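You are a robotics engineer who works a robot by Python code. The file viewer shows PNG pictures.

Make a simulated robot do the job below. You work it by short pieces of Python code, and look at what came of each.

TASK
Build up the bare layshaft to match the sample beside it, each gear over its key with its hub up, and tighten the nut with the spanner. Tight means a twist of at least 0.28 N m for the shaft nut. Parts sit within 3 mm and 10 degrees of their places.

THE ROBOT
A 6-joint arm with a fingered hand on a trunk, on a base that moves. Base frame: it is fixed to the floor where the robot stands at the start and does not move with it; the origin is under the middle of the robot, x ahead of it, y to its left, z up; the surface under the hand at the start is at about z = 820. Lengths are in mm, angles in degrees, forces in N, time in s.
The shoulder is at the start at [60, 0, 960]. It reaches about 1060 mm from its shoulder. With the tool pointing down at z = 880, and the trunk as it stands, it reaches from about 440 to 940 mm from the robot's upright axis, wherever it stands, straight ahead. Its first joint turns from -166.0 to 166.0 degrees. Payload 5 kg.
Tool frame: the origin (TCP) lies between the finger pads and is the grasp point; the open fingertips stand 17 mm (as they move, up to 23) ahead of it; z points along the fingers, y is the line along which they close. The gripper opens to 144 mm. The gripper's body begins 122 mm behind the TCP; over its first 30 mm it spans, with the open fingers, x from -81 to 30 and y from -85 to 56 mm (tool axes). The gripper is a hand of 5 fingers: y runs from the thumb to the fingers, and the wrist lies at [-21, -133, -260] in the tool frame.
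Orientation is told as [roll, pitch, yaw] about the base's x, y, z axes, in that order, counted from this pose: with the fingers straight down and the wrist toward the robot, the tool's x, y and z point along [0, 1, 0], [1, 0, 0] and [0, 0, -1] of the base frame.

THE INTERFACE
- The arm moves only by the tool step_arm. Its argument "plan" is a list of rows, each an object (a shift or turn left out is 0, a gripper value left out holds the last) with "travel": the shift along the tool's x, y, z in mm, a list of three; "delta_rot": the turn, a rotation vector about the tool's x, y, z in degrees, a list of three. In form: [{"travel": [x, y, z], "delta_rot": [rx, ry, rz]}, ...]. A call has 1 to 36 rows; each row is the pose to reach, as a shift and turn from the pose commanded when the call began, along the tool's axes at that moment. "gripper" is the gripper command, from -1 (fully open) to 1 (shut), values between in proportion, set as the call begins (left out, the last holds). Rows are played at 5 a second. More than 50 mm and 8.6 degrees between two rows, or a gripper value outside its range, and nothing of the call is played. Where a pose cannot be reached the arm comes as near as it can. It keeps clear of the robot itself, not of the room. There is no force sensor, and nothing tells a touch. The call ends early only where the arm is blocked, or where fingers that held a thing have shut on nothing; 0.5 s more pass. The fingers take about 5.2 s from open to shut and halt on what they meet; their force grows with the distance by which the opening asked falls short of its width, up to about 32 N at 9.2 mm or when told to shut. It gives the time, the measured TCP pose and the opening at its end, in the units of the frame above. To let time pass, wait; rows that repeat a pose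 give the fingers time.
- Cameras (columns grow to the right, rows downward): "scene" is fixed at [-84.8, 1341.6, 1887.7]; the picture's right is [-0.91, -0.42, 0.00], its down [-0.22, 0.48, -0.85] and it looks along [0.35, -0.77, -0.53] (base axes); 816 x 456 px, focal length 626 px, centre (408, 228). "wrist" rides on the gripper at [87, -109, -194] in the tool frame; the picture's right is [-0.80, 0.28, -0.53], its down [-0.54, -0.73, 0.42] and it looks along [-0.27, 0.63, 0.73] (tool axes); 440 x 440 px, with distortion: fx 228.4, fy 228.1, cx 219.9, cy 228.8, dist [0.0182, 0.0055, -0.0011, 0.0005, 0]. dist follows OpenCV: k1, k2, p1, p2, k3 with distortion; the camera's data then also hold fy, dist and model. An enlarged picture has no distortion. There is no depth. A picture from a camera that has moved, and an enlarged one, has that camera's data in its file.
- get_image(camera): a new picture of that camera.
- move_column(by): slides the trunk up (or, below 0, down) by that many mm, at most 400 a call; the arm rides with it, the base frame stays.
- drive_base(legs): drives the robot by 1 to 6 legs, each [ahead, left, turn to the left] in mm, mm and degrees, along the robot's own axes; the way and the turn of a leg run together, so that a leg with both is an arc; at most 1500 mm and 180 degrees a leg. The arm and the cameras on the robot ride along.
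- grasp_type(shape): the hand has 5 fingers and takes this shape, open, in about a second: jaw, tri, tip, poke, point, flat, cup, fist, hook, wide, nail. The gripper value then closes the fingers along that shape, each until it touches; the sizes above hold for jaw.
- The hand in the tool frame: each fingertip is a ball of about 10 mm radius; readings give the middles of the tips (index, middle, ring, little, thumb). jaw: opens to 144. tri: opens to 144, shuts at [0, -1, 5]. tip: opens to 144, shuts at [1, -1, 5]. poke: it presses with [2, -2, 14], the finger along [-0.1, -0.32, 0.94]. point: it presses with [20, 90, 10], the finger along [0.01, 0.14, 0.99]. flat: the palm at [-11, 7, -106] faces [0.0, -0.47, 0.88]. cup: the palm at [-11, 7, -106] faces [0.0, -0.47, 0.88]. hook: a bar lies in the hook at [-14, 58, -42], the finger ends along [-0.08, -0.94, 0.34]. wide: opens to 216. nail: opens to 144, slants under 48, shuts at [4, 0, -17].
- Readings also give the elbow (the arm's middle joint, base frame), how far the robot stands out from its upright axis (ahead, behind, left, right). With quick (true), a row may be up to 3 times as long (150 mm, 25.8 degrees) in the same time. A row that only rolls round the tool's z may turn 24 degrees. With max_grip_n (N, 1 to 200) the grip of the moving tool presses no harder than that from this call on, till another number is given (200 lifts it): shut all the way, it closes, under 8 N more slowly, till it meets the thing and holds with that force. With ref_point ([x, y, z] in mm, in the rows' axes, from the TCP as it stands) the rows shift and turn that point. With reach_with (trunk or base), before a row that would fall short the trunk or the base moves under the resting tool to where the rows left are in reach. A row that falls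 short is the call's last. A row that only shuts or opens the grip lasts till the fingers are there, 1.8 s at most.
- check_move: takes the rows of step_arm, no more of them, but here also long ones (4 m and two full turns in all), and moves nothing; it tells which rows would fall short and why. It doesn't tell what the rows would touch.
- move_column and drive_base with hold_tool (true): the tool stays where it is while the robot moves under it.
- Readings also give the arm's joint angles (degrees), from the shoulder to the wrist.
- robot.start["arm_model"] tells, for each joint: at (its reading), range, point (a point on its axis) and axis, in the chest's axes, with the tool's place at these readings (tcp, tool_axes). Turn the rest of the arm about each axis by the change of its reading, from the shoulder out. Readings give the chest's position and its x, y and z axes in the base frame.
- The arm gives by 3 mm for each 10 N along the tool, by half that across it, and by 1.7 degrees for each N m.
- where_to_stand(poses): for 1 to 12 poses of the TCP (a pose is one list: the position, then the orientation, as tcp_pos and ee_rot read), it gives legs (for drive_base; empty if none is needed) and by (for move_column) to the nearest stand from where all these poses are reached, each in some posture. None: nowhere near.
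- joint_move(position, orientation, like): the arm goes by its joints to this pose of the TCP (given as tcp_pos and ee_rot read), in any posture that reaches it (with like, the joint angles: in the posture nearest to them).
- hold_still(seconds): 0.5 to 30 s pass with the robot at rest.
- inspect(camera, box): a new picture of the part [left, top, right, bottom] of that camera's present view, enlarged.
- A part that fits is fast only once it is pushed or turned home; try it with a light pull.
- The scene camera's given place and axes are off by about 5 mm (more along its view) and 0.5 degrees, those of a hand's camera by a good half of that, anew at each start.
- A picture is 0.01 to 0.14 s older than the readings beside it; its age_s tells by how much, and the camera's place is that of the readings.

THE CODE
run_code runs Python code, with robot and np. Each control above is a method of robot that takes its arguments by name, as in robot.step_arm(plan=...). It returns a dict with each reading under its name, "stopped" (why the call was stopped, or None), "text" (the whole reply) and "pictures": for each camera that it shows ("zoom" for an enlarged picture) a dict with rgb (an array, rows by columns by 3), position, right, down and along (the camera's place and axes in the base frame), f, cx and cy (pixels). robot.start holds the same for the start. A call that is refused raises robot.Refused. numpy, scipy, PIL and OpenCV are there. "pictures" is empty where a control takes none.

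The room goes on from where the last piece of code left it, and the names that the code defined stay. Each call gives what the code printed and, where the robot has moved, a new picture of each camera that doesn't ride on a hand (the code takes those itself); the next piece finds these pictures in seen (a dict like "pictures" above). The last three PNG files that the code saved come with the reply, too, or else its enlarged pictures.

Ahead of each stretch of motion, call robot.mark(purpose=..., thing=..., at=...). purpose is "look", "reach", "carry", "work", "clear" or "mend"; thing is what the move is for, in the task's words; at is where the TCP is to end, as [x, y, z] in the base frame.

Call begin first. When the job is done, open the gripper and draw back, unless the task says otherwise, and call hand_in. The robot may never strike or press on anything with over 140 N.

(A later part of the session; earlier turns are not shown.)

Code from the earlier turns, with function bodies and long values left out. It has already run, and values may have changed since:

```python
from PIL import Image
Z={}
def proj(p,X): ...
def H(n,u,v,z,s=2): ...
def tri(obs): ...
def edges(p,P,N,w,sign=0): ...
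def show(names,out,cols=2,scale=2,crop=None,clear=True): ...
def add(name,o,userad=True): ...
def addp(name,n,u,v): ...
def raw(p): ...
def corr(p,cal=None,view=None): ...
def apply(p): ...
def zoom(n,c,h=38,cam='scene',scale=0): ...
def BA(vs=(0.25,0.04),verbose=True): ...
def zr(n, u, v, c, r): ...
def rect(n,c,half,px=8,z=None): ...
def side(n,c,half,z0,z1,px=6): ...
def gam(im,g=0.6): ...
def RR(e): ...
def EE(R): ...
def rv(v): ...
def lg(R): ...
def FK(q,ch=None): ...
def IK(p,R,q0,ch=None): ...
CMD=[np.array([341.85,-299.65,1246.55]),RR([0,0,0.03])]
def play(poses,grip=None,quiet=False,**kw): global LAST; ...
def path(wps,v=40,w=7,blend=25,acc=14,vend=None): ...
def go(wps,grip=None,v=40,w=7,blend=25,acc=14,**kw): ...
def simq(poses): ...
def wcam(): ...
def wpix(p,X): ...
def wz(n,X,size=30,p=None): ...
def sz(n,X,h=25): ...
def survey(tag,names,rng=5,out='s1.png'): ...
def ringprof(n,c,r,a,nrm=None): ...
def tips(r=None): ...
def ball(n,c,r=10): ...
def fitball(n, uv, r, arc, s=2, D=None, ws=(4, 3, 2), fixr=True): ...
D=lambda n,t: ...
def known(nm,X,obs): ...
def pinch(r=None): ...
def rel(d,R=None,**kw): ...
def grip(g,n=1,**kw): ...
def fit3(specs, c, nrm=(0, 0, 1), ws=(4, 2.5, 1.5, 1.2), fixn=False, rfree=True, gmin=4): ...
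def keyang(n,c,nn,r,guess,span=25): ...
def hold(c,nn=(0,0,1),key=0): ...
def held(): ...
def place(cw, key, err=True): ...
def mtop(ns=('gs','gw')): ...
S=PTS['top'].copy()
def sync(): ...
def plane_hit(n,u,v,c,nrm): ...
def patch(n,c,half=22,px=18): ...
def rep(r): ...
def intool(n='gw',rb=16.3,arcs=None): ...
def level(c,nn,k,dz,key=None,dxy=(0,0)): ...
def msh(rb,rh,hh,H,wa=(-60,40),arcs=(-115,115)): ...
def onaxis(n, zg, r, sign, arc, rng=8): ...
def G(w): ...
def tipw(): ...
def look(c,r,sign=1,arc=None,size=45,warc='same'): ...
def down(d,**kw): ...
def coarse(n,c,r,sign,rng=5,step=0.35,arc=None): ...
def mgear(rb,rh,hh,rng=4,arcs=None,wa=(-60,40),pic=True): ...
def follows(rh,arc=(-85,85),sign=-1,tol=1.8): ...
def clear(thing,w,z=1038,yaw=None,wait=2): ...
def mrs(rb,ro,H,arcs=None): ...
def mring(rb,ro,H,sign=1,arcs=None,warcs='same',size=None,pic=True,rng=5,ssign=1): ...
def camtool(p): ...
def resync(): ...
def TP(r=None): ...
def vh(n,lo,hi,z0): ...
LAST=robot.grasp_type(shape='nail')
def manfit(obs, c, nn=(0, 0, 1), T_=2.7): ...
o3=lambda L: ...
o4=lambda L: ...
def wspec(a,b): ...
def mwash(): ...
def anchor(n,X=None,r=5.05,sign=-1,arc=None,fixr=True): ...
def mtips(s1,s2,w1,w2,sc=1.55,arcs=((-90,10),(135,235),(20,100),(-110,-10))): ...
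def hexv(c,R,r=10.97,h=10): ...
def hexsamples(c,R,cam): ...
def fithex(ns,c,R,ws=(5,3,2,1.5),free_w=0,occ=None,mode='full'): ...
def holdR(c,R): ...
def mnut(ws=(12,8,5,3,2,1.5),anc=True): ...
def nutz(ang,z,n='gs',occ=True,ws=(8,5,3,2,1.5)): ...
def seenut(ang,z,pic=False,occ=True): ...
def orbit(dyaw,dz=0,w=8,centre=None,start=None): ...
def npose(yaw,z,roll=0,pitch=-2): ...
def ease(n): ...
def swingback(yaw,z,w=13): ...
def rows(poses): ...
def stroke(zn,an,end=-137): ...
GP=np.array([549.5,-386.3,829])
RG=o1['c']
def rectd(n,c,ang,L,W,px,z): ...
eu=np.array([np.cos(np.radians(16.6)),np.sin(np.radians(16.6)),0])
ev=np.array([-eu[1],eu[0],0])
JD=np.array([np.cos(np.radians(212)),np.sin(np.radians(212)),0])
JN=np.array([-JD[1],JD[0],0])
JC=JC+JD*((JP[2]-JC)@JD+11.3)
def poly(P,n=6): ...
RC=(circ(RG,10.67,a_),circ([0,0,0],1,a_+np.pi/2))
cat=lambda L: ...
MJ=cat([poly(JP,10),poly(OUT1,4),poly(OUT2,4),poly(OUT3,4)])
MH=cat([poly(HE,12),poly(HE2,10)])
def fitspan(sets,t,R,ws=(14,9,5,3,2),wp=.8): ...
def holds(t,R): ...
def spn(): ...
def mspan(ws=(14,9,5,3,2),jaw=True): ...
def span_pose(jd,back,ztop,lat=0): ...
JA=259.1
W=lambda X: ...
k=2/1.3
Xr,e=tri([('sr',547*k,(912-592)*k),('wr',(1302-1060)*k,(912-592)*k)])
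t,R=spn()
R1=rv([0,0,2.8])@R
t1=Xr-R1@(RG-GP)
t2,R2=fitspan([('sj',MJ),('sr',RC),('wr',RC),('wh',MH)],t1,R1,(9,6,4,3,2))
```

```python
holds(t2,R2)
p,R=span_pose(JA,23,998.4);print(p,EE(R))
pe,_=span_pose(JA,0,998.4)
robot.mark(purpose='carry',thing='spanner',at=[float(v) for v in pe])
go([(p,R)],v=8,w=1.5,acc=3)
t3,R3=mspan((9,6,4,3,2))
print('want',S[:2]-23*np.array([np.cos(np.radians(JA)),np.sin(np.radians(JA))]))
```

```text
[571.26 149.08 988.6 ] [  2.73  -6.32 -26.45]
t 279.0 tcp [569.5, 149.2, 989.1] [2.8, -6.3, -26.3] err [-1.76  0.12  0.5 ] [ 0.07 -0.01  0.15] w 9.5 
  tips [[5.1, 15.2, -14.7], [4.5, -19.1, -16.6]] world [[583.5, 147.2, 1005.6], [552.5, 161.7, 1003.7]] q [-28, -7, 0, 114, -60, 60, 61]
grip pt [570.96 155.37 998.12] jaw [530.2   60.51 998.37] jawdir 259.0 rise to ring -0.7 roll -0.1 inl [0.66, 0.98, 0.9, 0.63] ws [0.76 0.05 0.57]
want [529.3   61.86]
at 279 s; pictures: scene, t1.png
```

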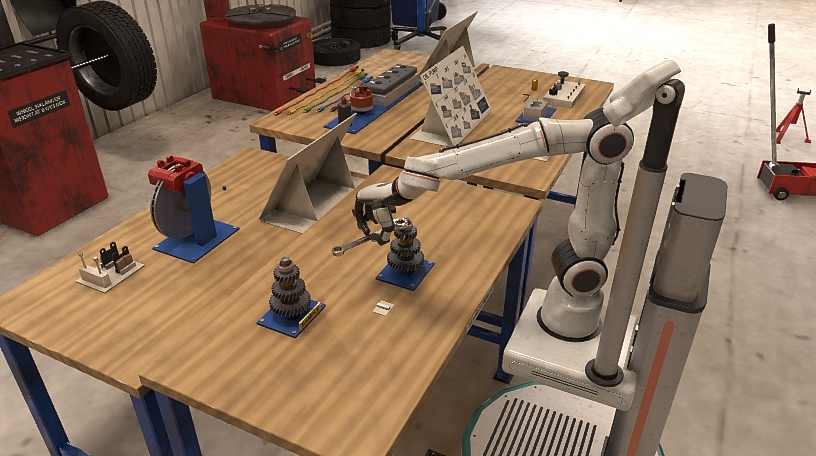

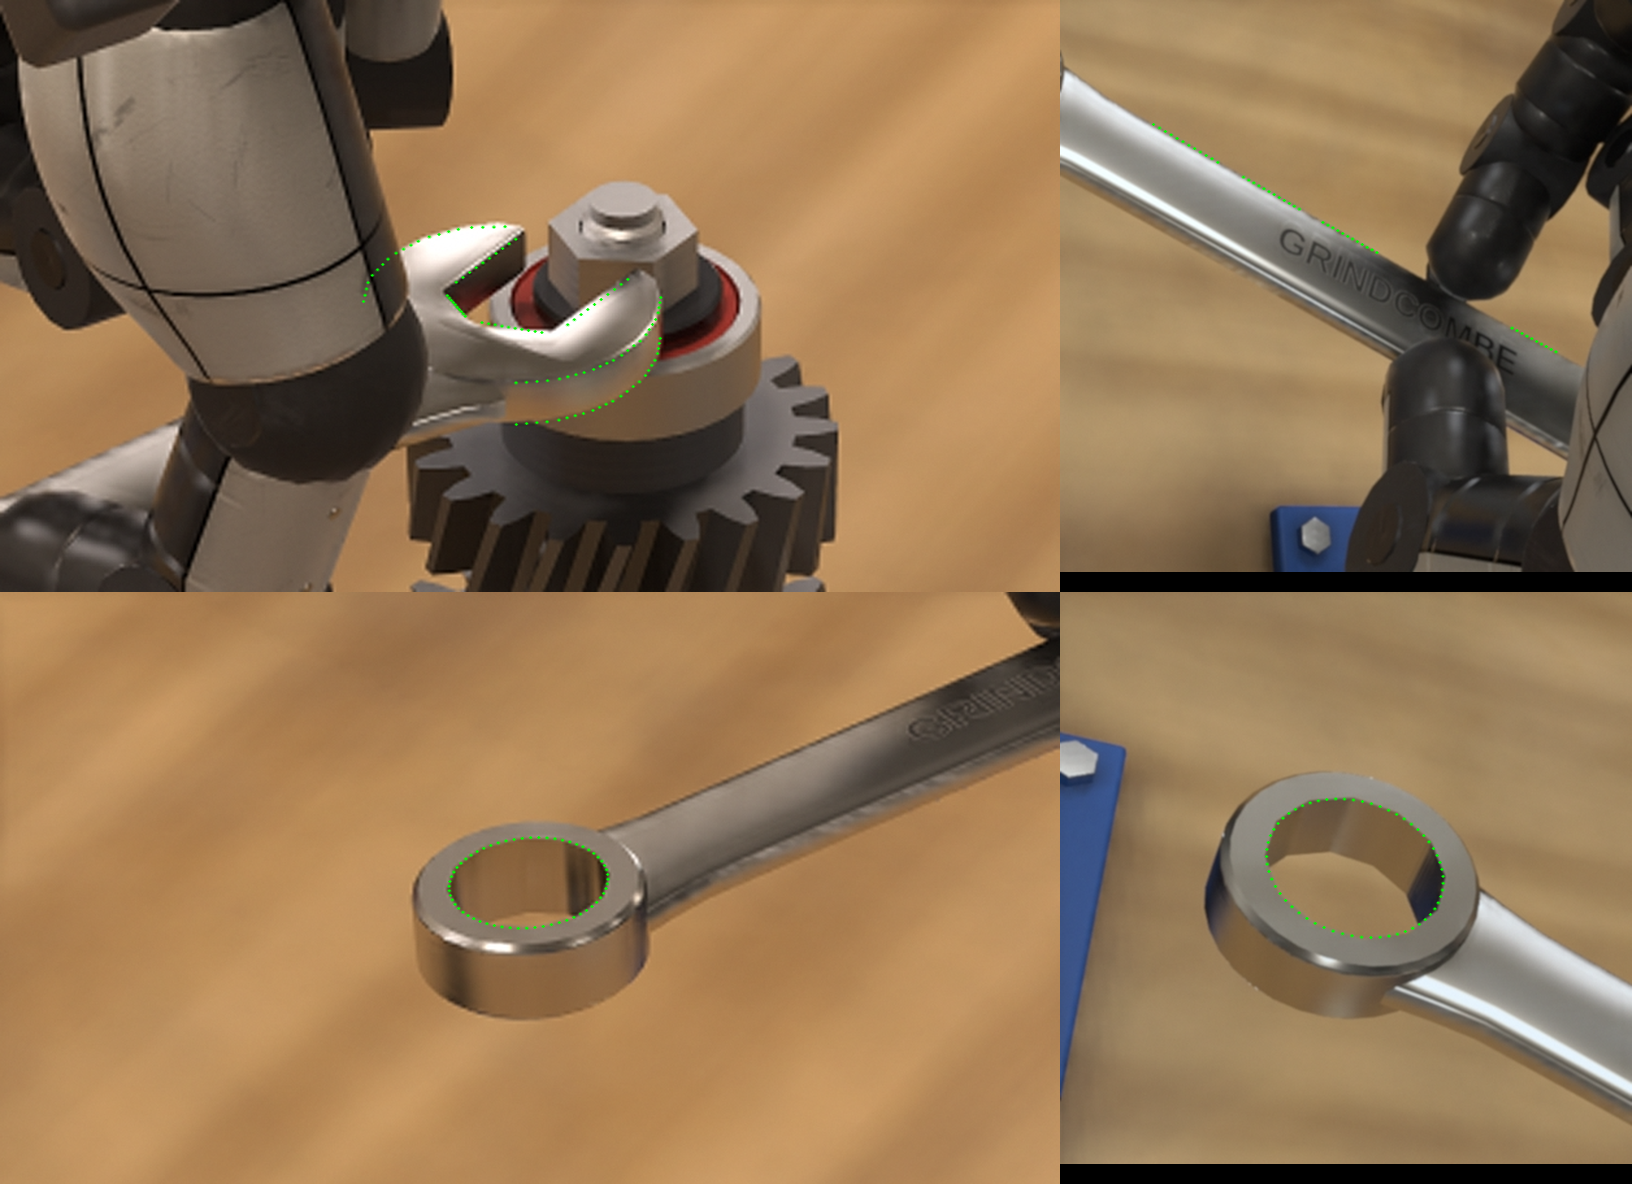

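```python
ta,Ra=spn()
tm=(ta*0.4+t3*0.6);Rm=rv(0.6*lg(R3@Ra.T))@Ra
holds(tm,Rm)
pa,Rr=span_pose(JA,20,998.4);pb,_=span_pose(JA,0.3,998.4);print(pa,pb,EE(Rr))
poses=[(pa+(pb-pa)*s,Rr) for s in [0,.08,.18,.32,.5,.68,.84,.95,1]]
play(poses)
t4,R4=mspan((9,6,4,3,2))
print(S)
```

```text
[570.08 146.99 988.71] [566.35 127.64 988.71] [  2.79  -6.24 -26.41]
t 281.2 tcp [567.4, 132.4, 988.9] [2.8, -6.4, -26.1] err [1.05 4.76 0.19] [-0.06 -0.14  0.31] w 9.7 
  tips [[6.3, 14.1, -15.9], [6.2, -21.1, -15.4]] world [[580.8, 132.0, 1006.6], [549.4, 147.3, 1002.1]] q [-26, -9, 0, 116, -58, 58, 59]
grip pt [565.5  133.26 998.11] jaw [524.59  38.46 998.24] jawdir 258.9 rise to ring -0.8 roll 3.0 inl [0.29, 0.13, 0.15, 0.98] ws [-1.51 -0.16 -0.84]
[ 524.95   39.27 1003.45]
at 281 s; pictures: scene, t1.png
```

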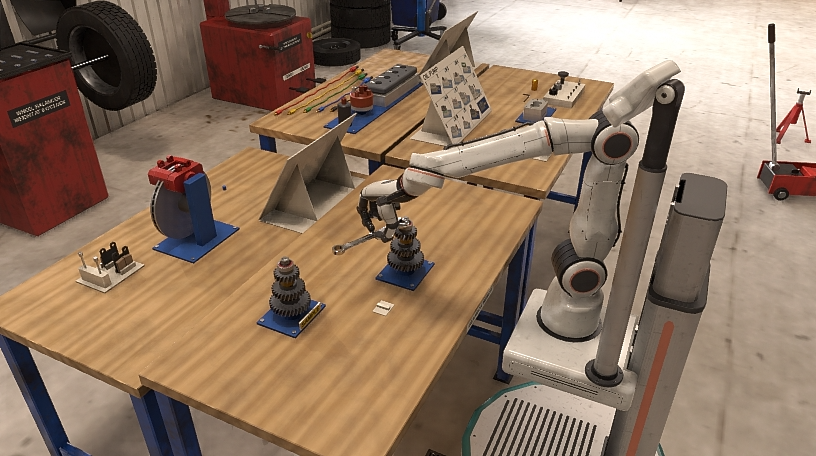

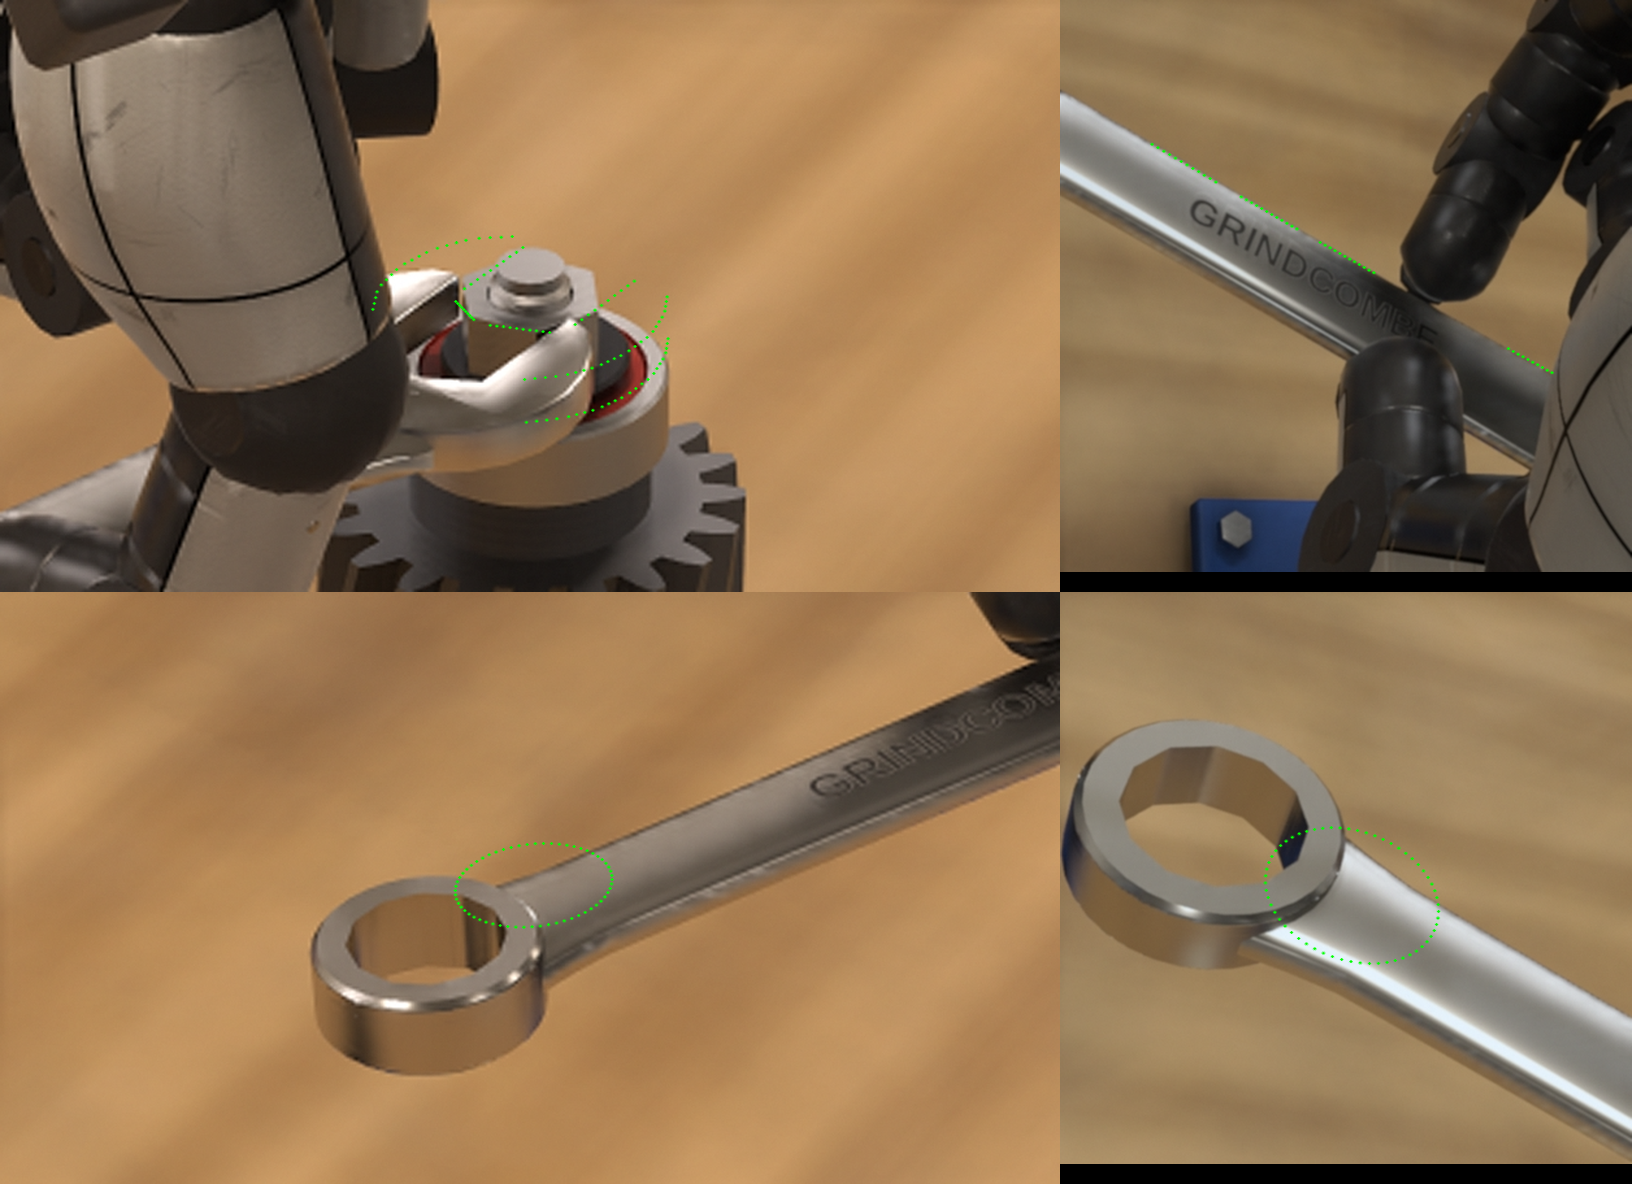

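```python
k=2/1.3
Xr,e=tri([('sr',426*k,(938-592)*k),('wr',(1214-1060)*k,(815-592)*k)]);print(Xr,e)
t,R=spn();t1=Xr-R@(RG-GP);print(t1,R@(JC-GP)+t1)
W=lambda X:R@(X-GP)+t1
sz('sj',[S[0],S[1]+5,996],14.5);sz('sr',W(RG),16);wz('wr',W(RG),36);wz('wh',W(GP+20*eu),55)
show(['sj'],'t2.png',1,2)
t4,R4=fitspan([('sj',MJ),('sr',RC),('wr',RC),('wh',MH)],t1,R,(12,9,6,4,3,2))
show(['sj','wh','sr','wr'],'t1.png',2,1.3)
```

```text
[ 616.21  239.9  1000.32] [0.35, 0.35]
[572.57 150.11 997.37] [531.93  55.19 997.45]
grip pt [570.48 151.11 998.91] jaw [ 527.26   57.36 1000.69] jawdir 257.5 rise to ring -1.5 roll -0.9 inl [0.53, 1.0, 0.92, 0.8] ws [-0.02 -0.2  -0.7 ]
at 281 s; pictures: t2.png, t1.png
```

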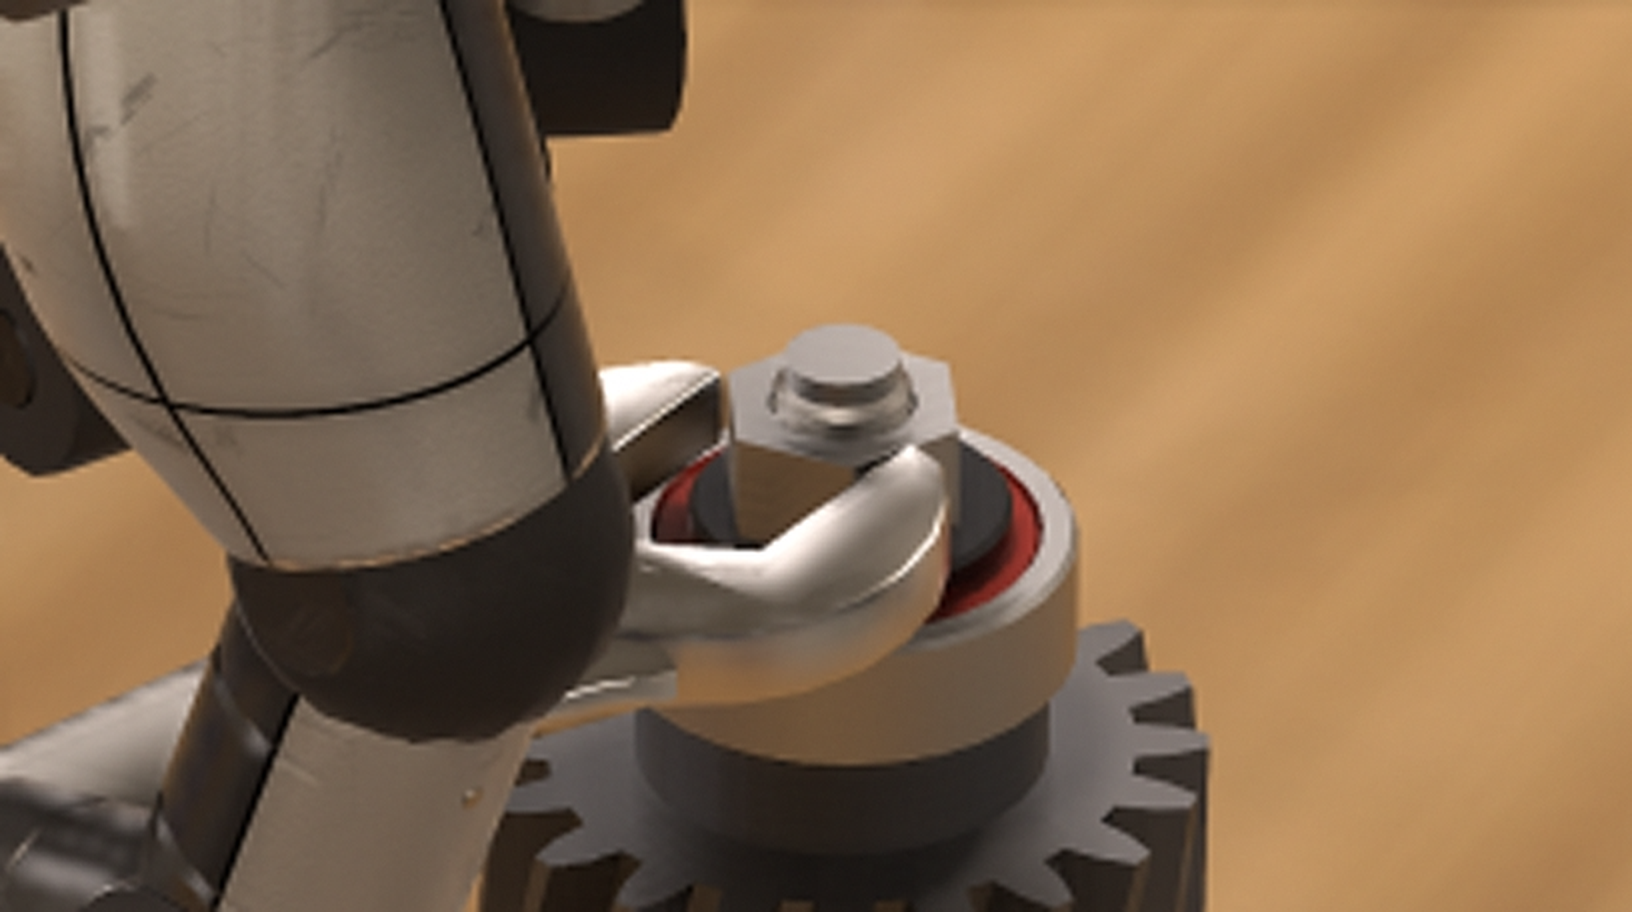

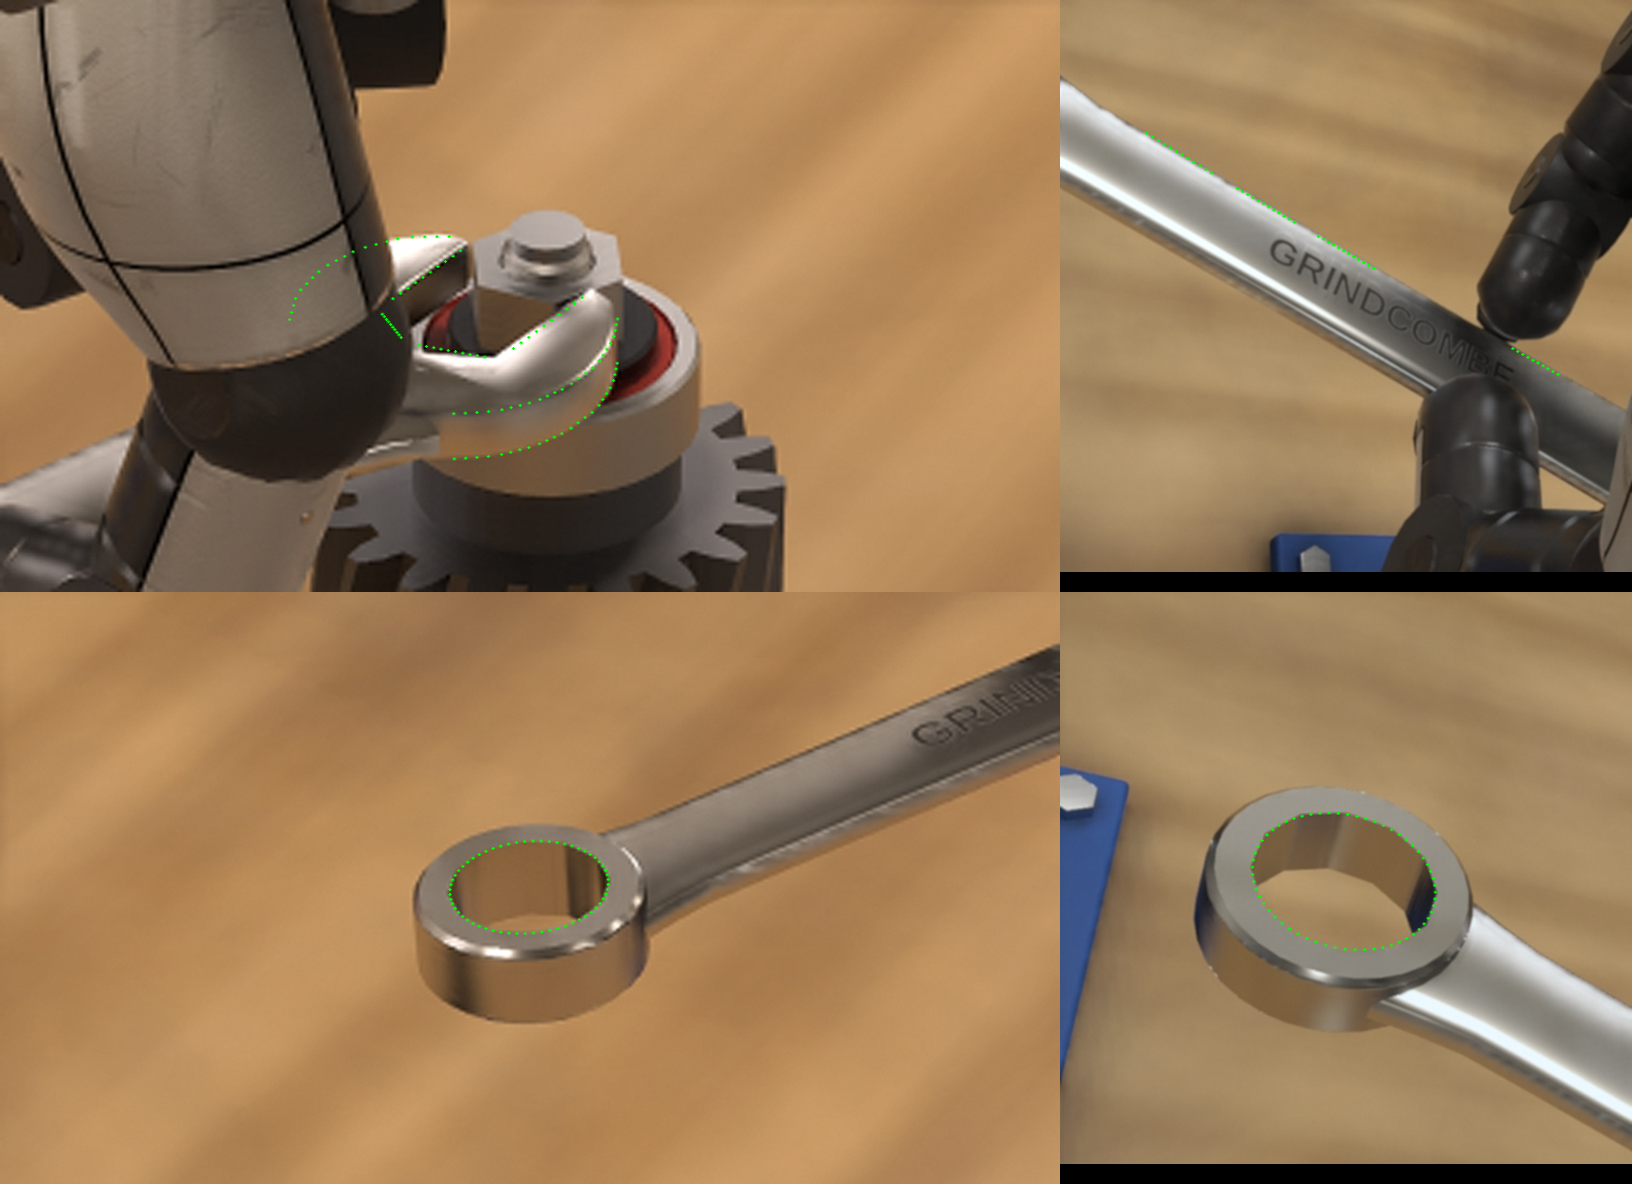

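```python
d=np.array([np.cos(np.radians(70)),np.sin(np.radians(70)),0])
robot.mark(purpose='mend',thing='spanner',at=[float(v) for v in CMD[0]+17*d])
p0,Rr=CMD[0].copy(),CMD[1].copy()
play([(p0+17*d*s,Rr) for s in [.1,.22,.36,.52,.7,.86,.96,1]])
print({k:v for k,v in LAST.items() if k not in('pictures','text')})
t1=t4+11*d;W=lambda X:R4@(X-GP)+t1
sz('sj',W(JC),16);sz('sr',W(RG),16);wz('wr',W(RG),36);wz('wh',W(GP+20*eu),55)
show(['sj','wh','sr','wr'],'t1.png',2,1.3)
print(seenut(59,998.9));show(['gs'],'t2.png',1,2)
```

```text
clock: 282.5
tcp_pos: [568.7, 139.2, 989.3]
ee_rot: [2.7, -6.3, -26.4]
grip_width: 0.0
shape: nail
fingertips: [[5.0, 6.7, -16.9], [-12.0, -6.9, -70.1], [-35.5, -9.4, -81.1], [-52.1, -11.8, -90.1], [2.6, -11.9, -16.6]]
joint angles: [-27.1, -8.0, 0.0, 115.2, -58.9, 59.1, 60.0]
elbow: [51.5, -5.5, 1317.5]
joints allow a turn about the tool's z of: [180.0, -30.0]
trunk travel left (down, up): [-369.0, 221.0]
robot x, y, heading: [2.6, 2.1, 0.3]
stands out: [632.0, 319.0, 319.0, 319.0]
chest position: [0.2, 0.5, 960.2]
chest axes: [[1.0, -0.0001, -0.0006], [0.0001, 1.0, -0.0008], [0.0006, 0.0008, 1.0]]
stopped in row 6: the held thing left the tool; the commanded pose is now the measured one
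t 282.5 tcp [568.7, 139.2, 989.3] [2.7, -6.3, -26.4] err [-3.47 -4.42  0.59] [-0.1  -0.01 -0.  ] w 0.0 stopped in row 6: the held thing left the tool; the commanded pose is now the measured one
  tips [[5.0, 6.7, -16.9], [2.6, -11.9, -16.6]] world [[574.8, 140.8, 1007.0], [557.3, 146.9, 1004.6]] q [-27, -8, 0, 115, -59, 59, 60]
Traceback (most recent call last):
  File "code97", line 4, in <module>
    play([(p0+17*d*s,Rr) for s in [.1,.22,.36,.52,.7,.86,.96,1]])
    ~~~~^^^^^^^^^^^^^^^^^^^^^^^^^^^^^^^^^^^^^^^^^^^^^^^^^^^^^^^^^
  File "code12", line 19, in play
    if r['stopped']: print(r['text']); rep(r); raise RuntimeError('stopped')
                                               ^^^^^^^^^^^^^^^^^^^^^^^^^^^^^
RuntimeError: stopped
at 283 s; pictures: scene
```

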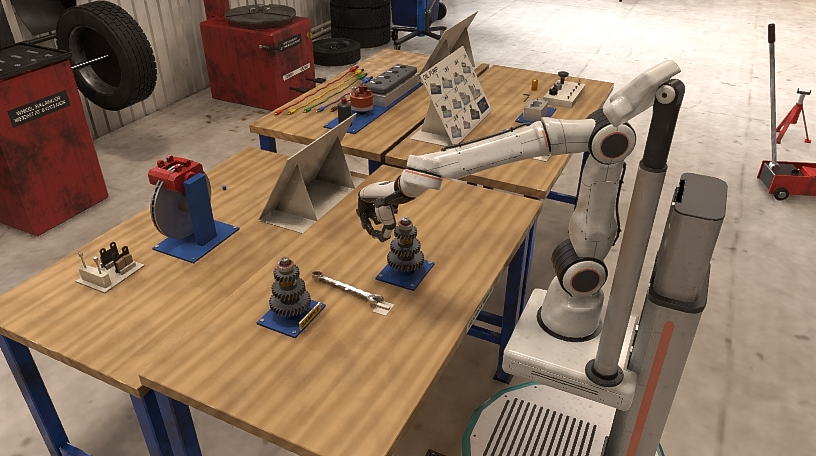

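```python
CMD[:]=[np.array(LAST['tcp_pos']),RR(LAST['ee_rot'])]
zoom('d1',[345,292],36);zoom('d2',[378,302],14.5)
show(['d1'],'t1.png',1,2)
# compare with the start picture
a=robot.start['pictures']['scene']['rgb'];b=robot.get_image(camera='scene')['pictures']['scene']['rgb']
im=np.hstack([a[250:340,250:440],b[250:340,250:440]]);Image.fromarray(im).resize((im.shape[1]*5,im.shape[0]*5),Image.LANCZOS).save('t2.png')
show(['d2'],'t3.png',1,2)
```

```text
at 283 s; pictures: t1.png, t2.png, t3.png
```

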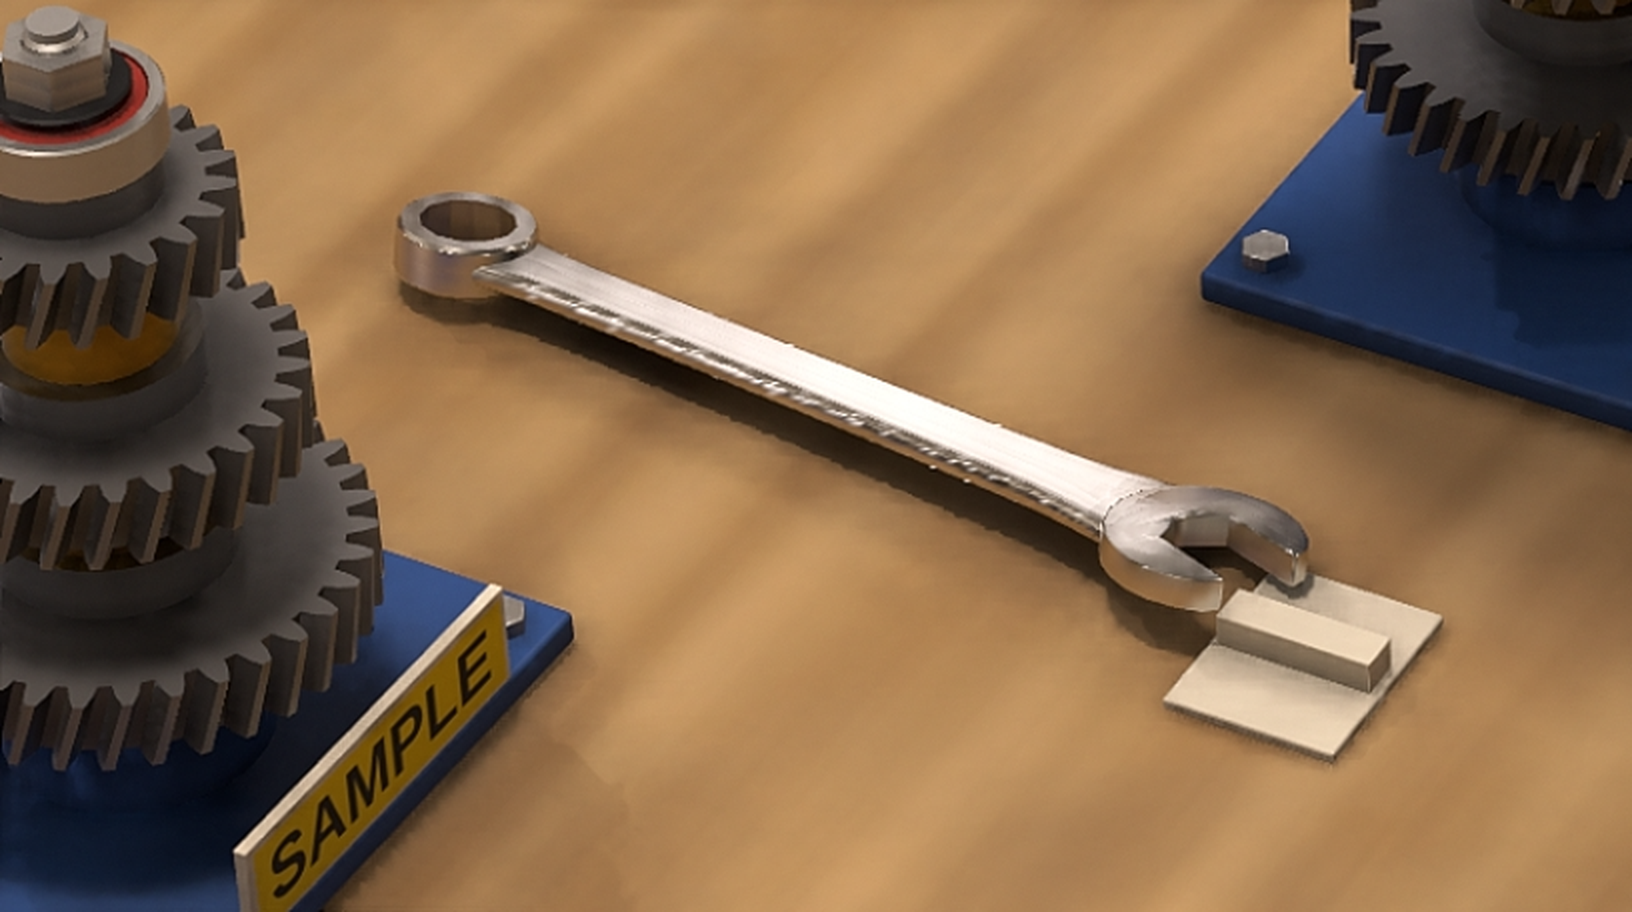

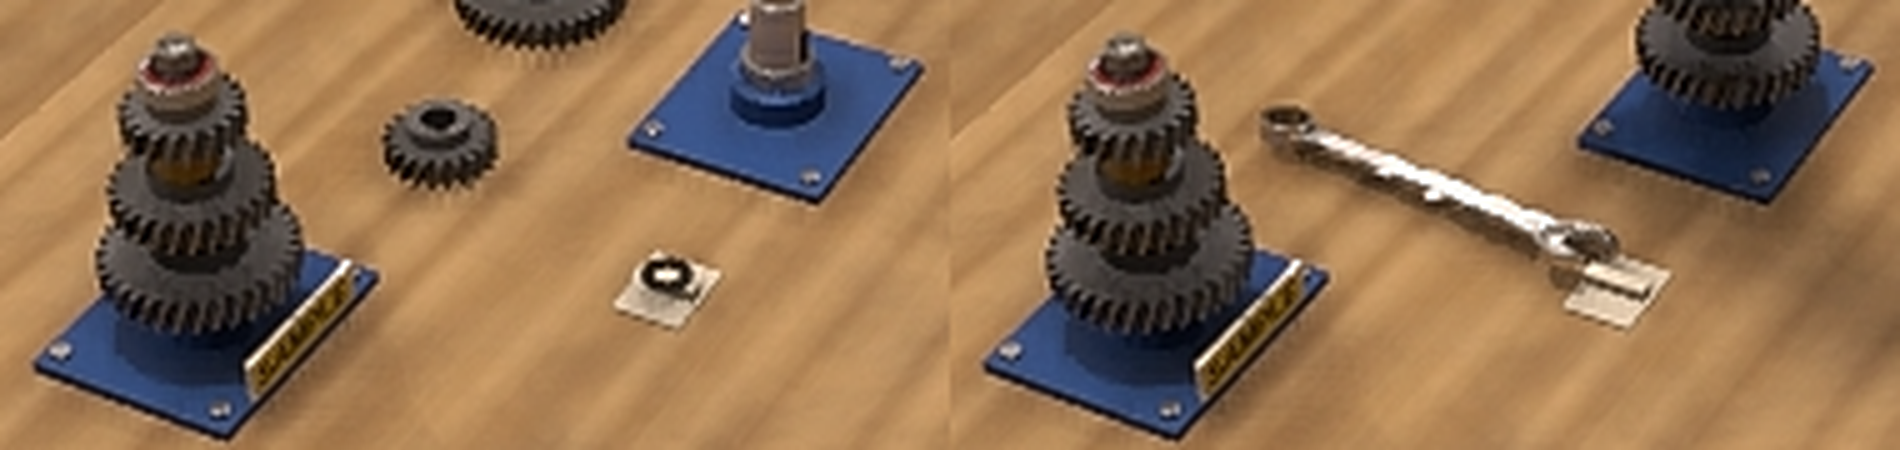

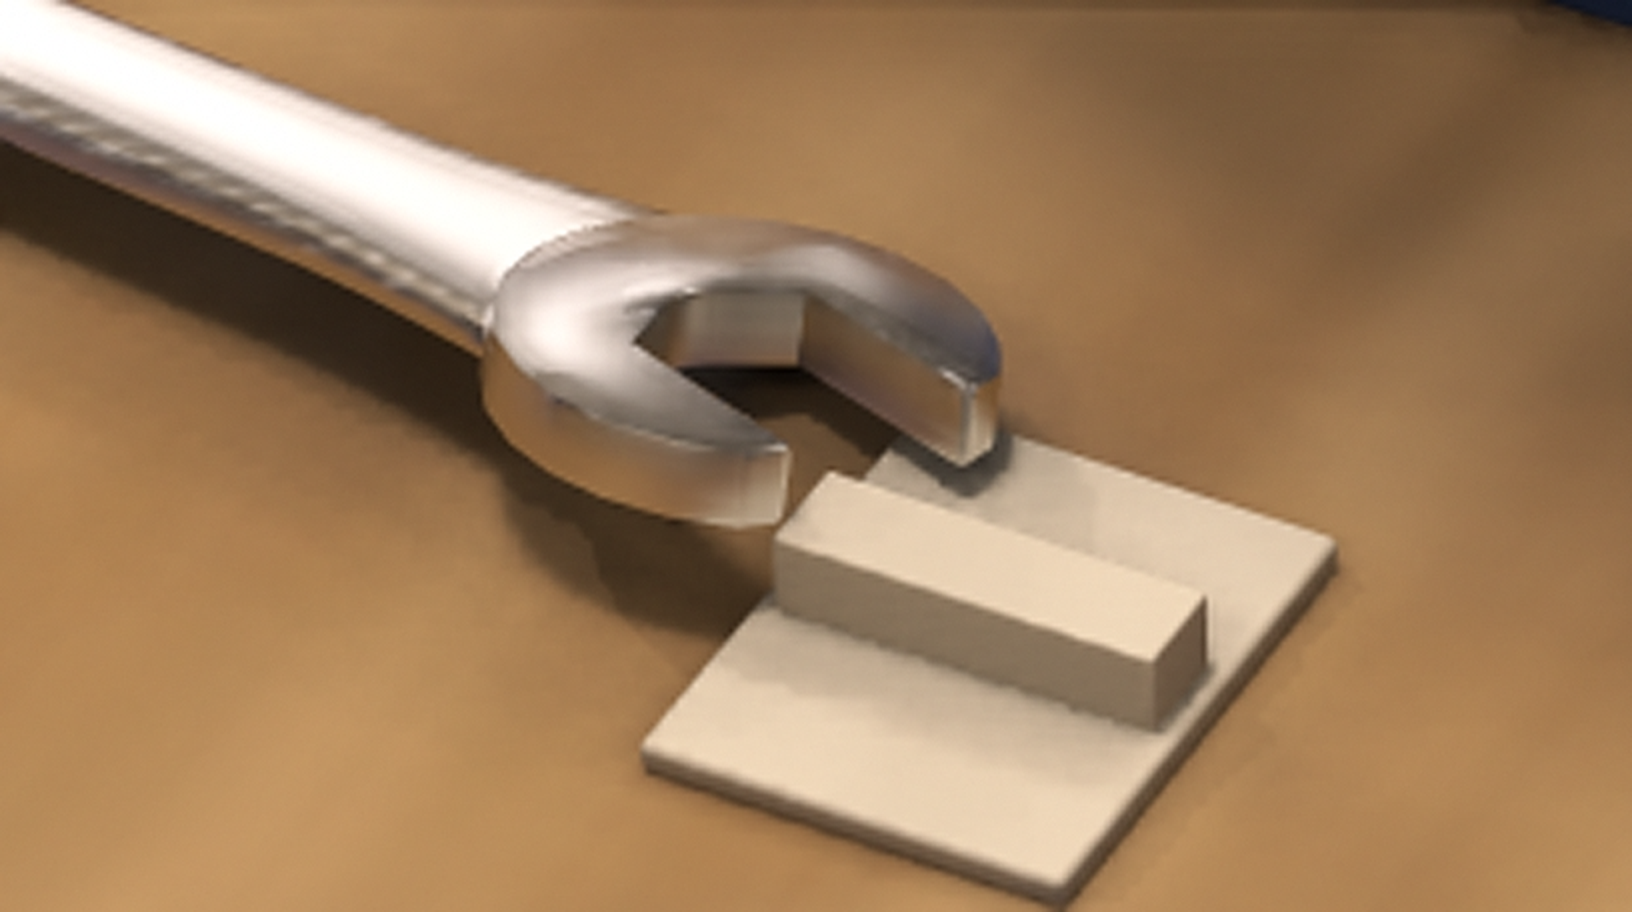

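```python
print(seenut(59,998.9));show(['gs'],'t3.png',1,1.5)
print(H('d1',467,215,832),H('d2',790,345,834))
pw_=wcam();Z['W']=pw_
Rg=H('d1',467,215,832);Jc=H('d2',790,345,834)
print(wz('wr',Rg,36) is None,wz('wj',Jc,36) is None,wz('wh',(Rg+Jc)/2,60) is None)
show(['W','wr','wj','wh'],'t1.png',2,1.6)
```

```text
nut top [524.95  39.27 998.8 ] lean [-0.  0.] vertex 59.4 inl [0.59] wshift [0. 0. 0.]
(np.float64(998.8039648035675), np.float64(59.361818590504186))
[740.58 163.11 832.  ] [535.06 194.52 834.  ]
False False False
at 283 s; pictures: t3.png, t1.png
```

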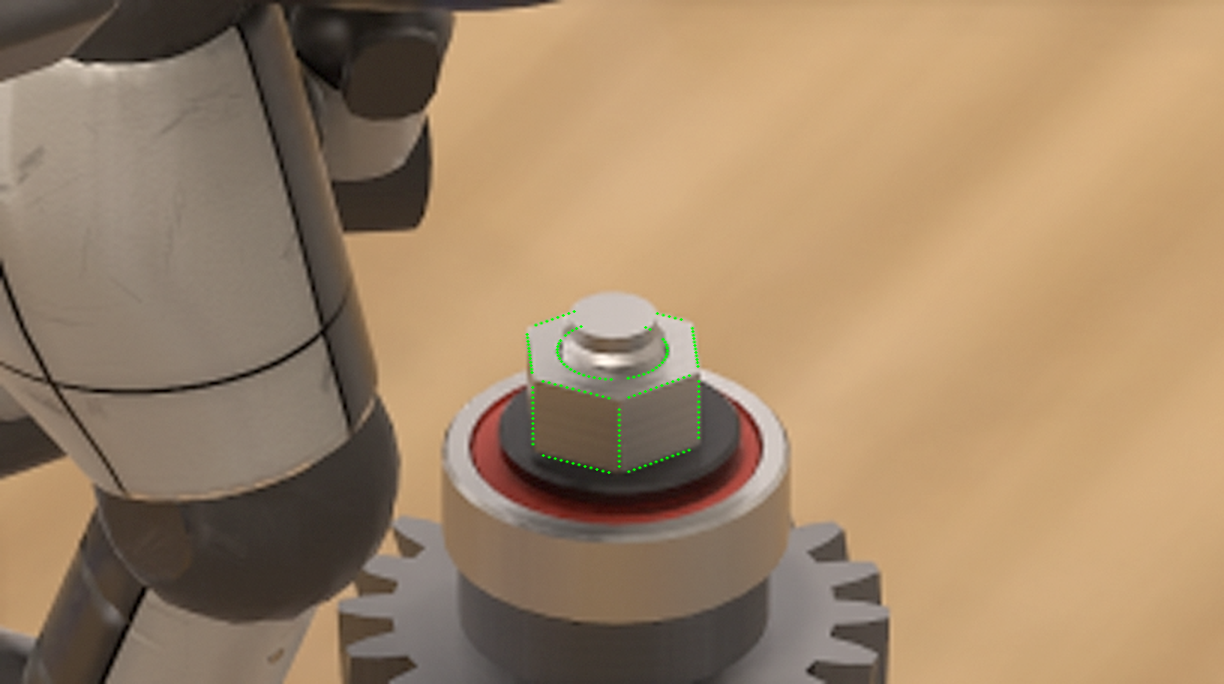

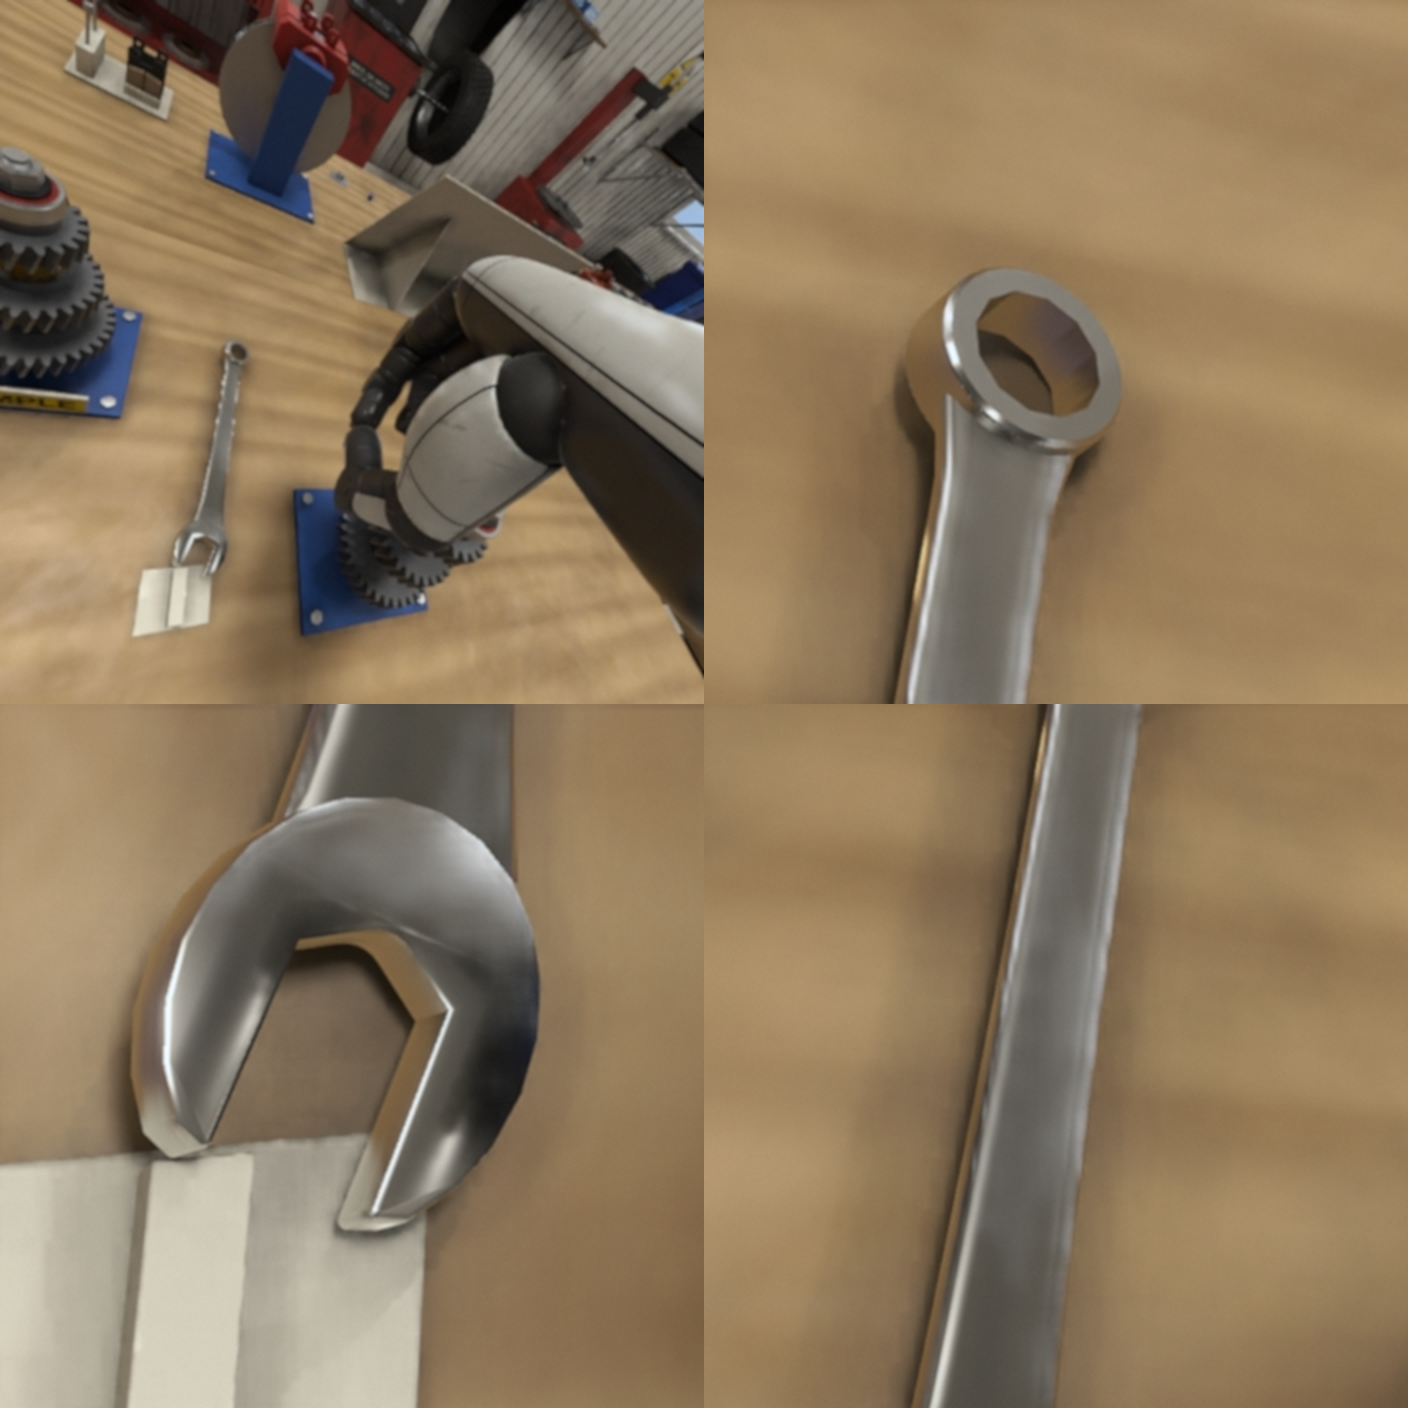

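```python
k=2/1.6
P={}
for nm,a,b in [('nt',(208,438),(790,447)),('nb',(297,236),(635,343)),('fb',(452,304),(805,290)),('ft',(372,510),(965,382))]:
    P[nm],e=tri([('wj',a[0]*k,a[1]*k),('d2',*b)]);print(nm,P[nm],e)
print('ridge',tri([('wj',152*k,457*k),('d2',776,540)]),tri([('wj',252*k,452*k),('d2',830,472)]))
P['r'],e=tri([('wr',333*k,354*k),('d1',467,215)]);print(P['r'],e)
print(np.linalg.norm(P['nb']-P['fb']),np.linalg.norm(P['nt']-P['ft']))
sz('sr',P['r'],14.5);sz('sh',(P['r']+P['fb'])/2,14.5)
Z['sh']['rgb']=gam(Z['sh']['rgb'],1.3)
show(['sr','sh'],'t1.png',1,1.6)
M=MH[0]-GP;print(np.c_[M@eu,M@ev,M[:,2]][::5])
M=MJ[0]-JC;print(np.c_[M@JD,M@JN,M[:,2]][::4])
```

```text
nt [527.57 208.8  836.1 ] [0.01, 0.01]
nb [546.41 201.08 835.11] [0.06, 0.06]
fb [539.27 183.43 830.44] [0.19, 0.19]
ft [519.63 191.73 833.31] [0.25, 0.25]
ridge (array([527.12, 212.8 , 829.23]), [0.1, 0.1]) (array([526.72, 203.23, 829.59]), [0.13, 0.13])
[737.63 166.82 835.09] [0.41, 0.41]
19.601667149826664 19.033600772720963
[[ 16.7   -8.54  -0.22]
 [ 22.43  -8.41  -0.15]
 [ 28.15  -8.29  -0.09]
 [ 38.14  -8.11   0.02]
 [ 43.86  -8.04   0.08]
 [ 54.27  -7.96   0.2 ]
 [ 60.64  -7.98   0.27]
 [ 67.    -7.99   0.34]
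 [-22.62  -9.62  -0.65]
 [-16.4   -9.39  -0.58]]
[[ 10.23   9.95   0.  ]
 [  3.86   9.96   0.  ]
 [ -2.52   9.97   0.  ]
 [ -8.44   7.62   0.  ]
 [ -9.72   5.23   0.  ]
 [-10.68   0.43   0.  ]
 [ -9.39  -3.38   0.  ]
 [ -8.11  -7.19   0.  ]
 [ -0.66  -9.9    0.  ]
 [  5.96  -9.82   0.  ]
 [ 12.03  13.24   0.  ]
 [  7.54  18.38   0.  ]
 [  1.57  21.15   0.  ]
 [ -4.89  21.8    0.  ]
 [-11.66  20.28   0.  ]
 [-20.6  -13.07   0.  ]
 [-16.16 -17.51   0.  ]
 [-11.3  -19.98   0.  ]
 [ -5.96 -21.02   0.  ]
 [  0.46 -20.67   0.  ]
 [  6.18 -18.65   0.  ]
 [-20.01 -12.56  -7.6 ]
 [-15.51 -16.81  -7.6 ]
 [-10.63 -19.27  -7.6 ]
 [ -5.28 -20.31  -7.6 ]
 [  1.14 -19.98  -7.6 ]
 [  6.87 -17.96  -7.6 ]]
at 283 s; pictures: t1.png
```

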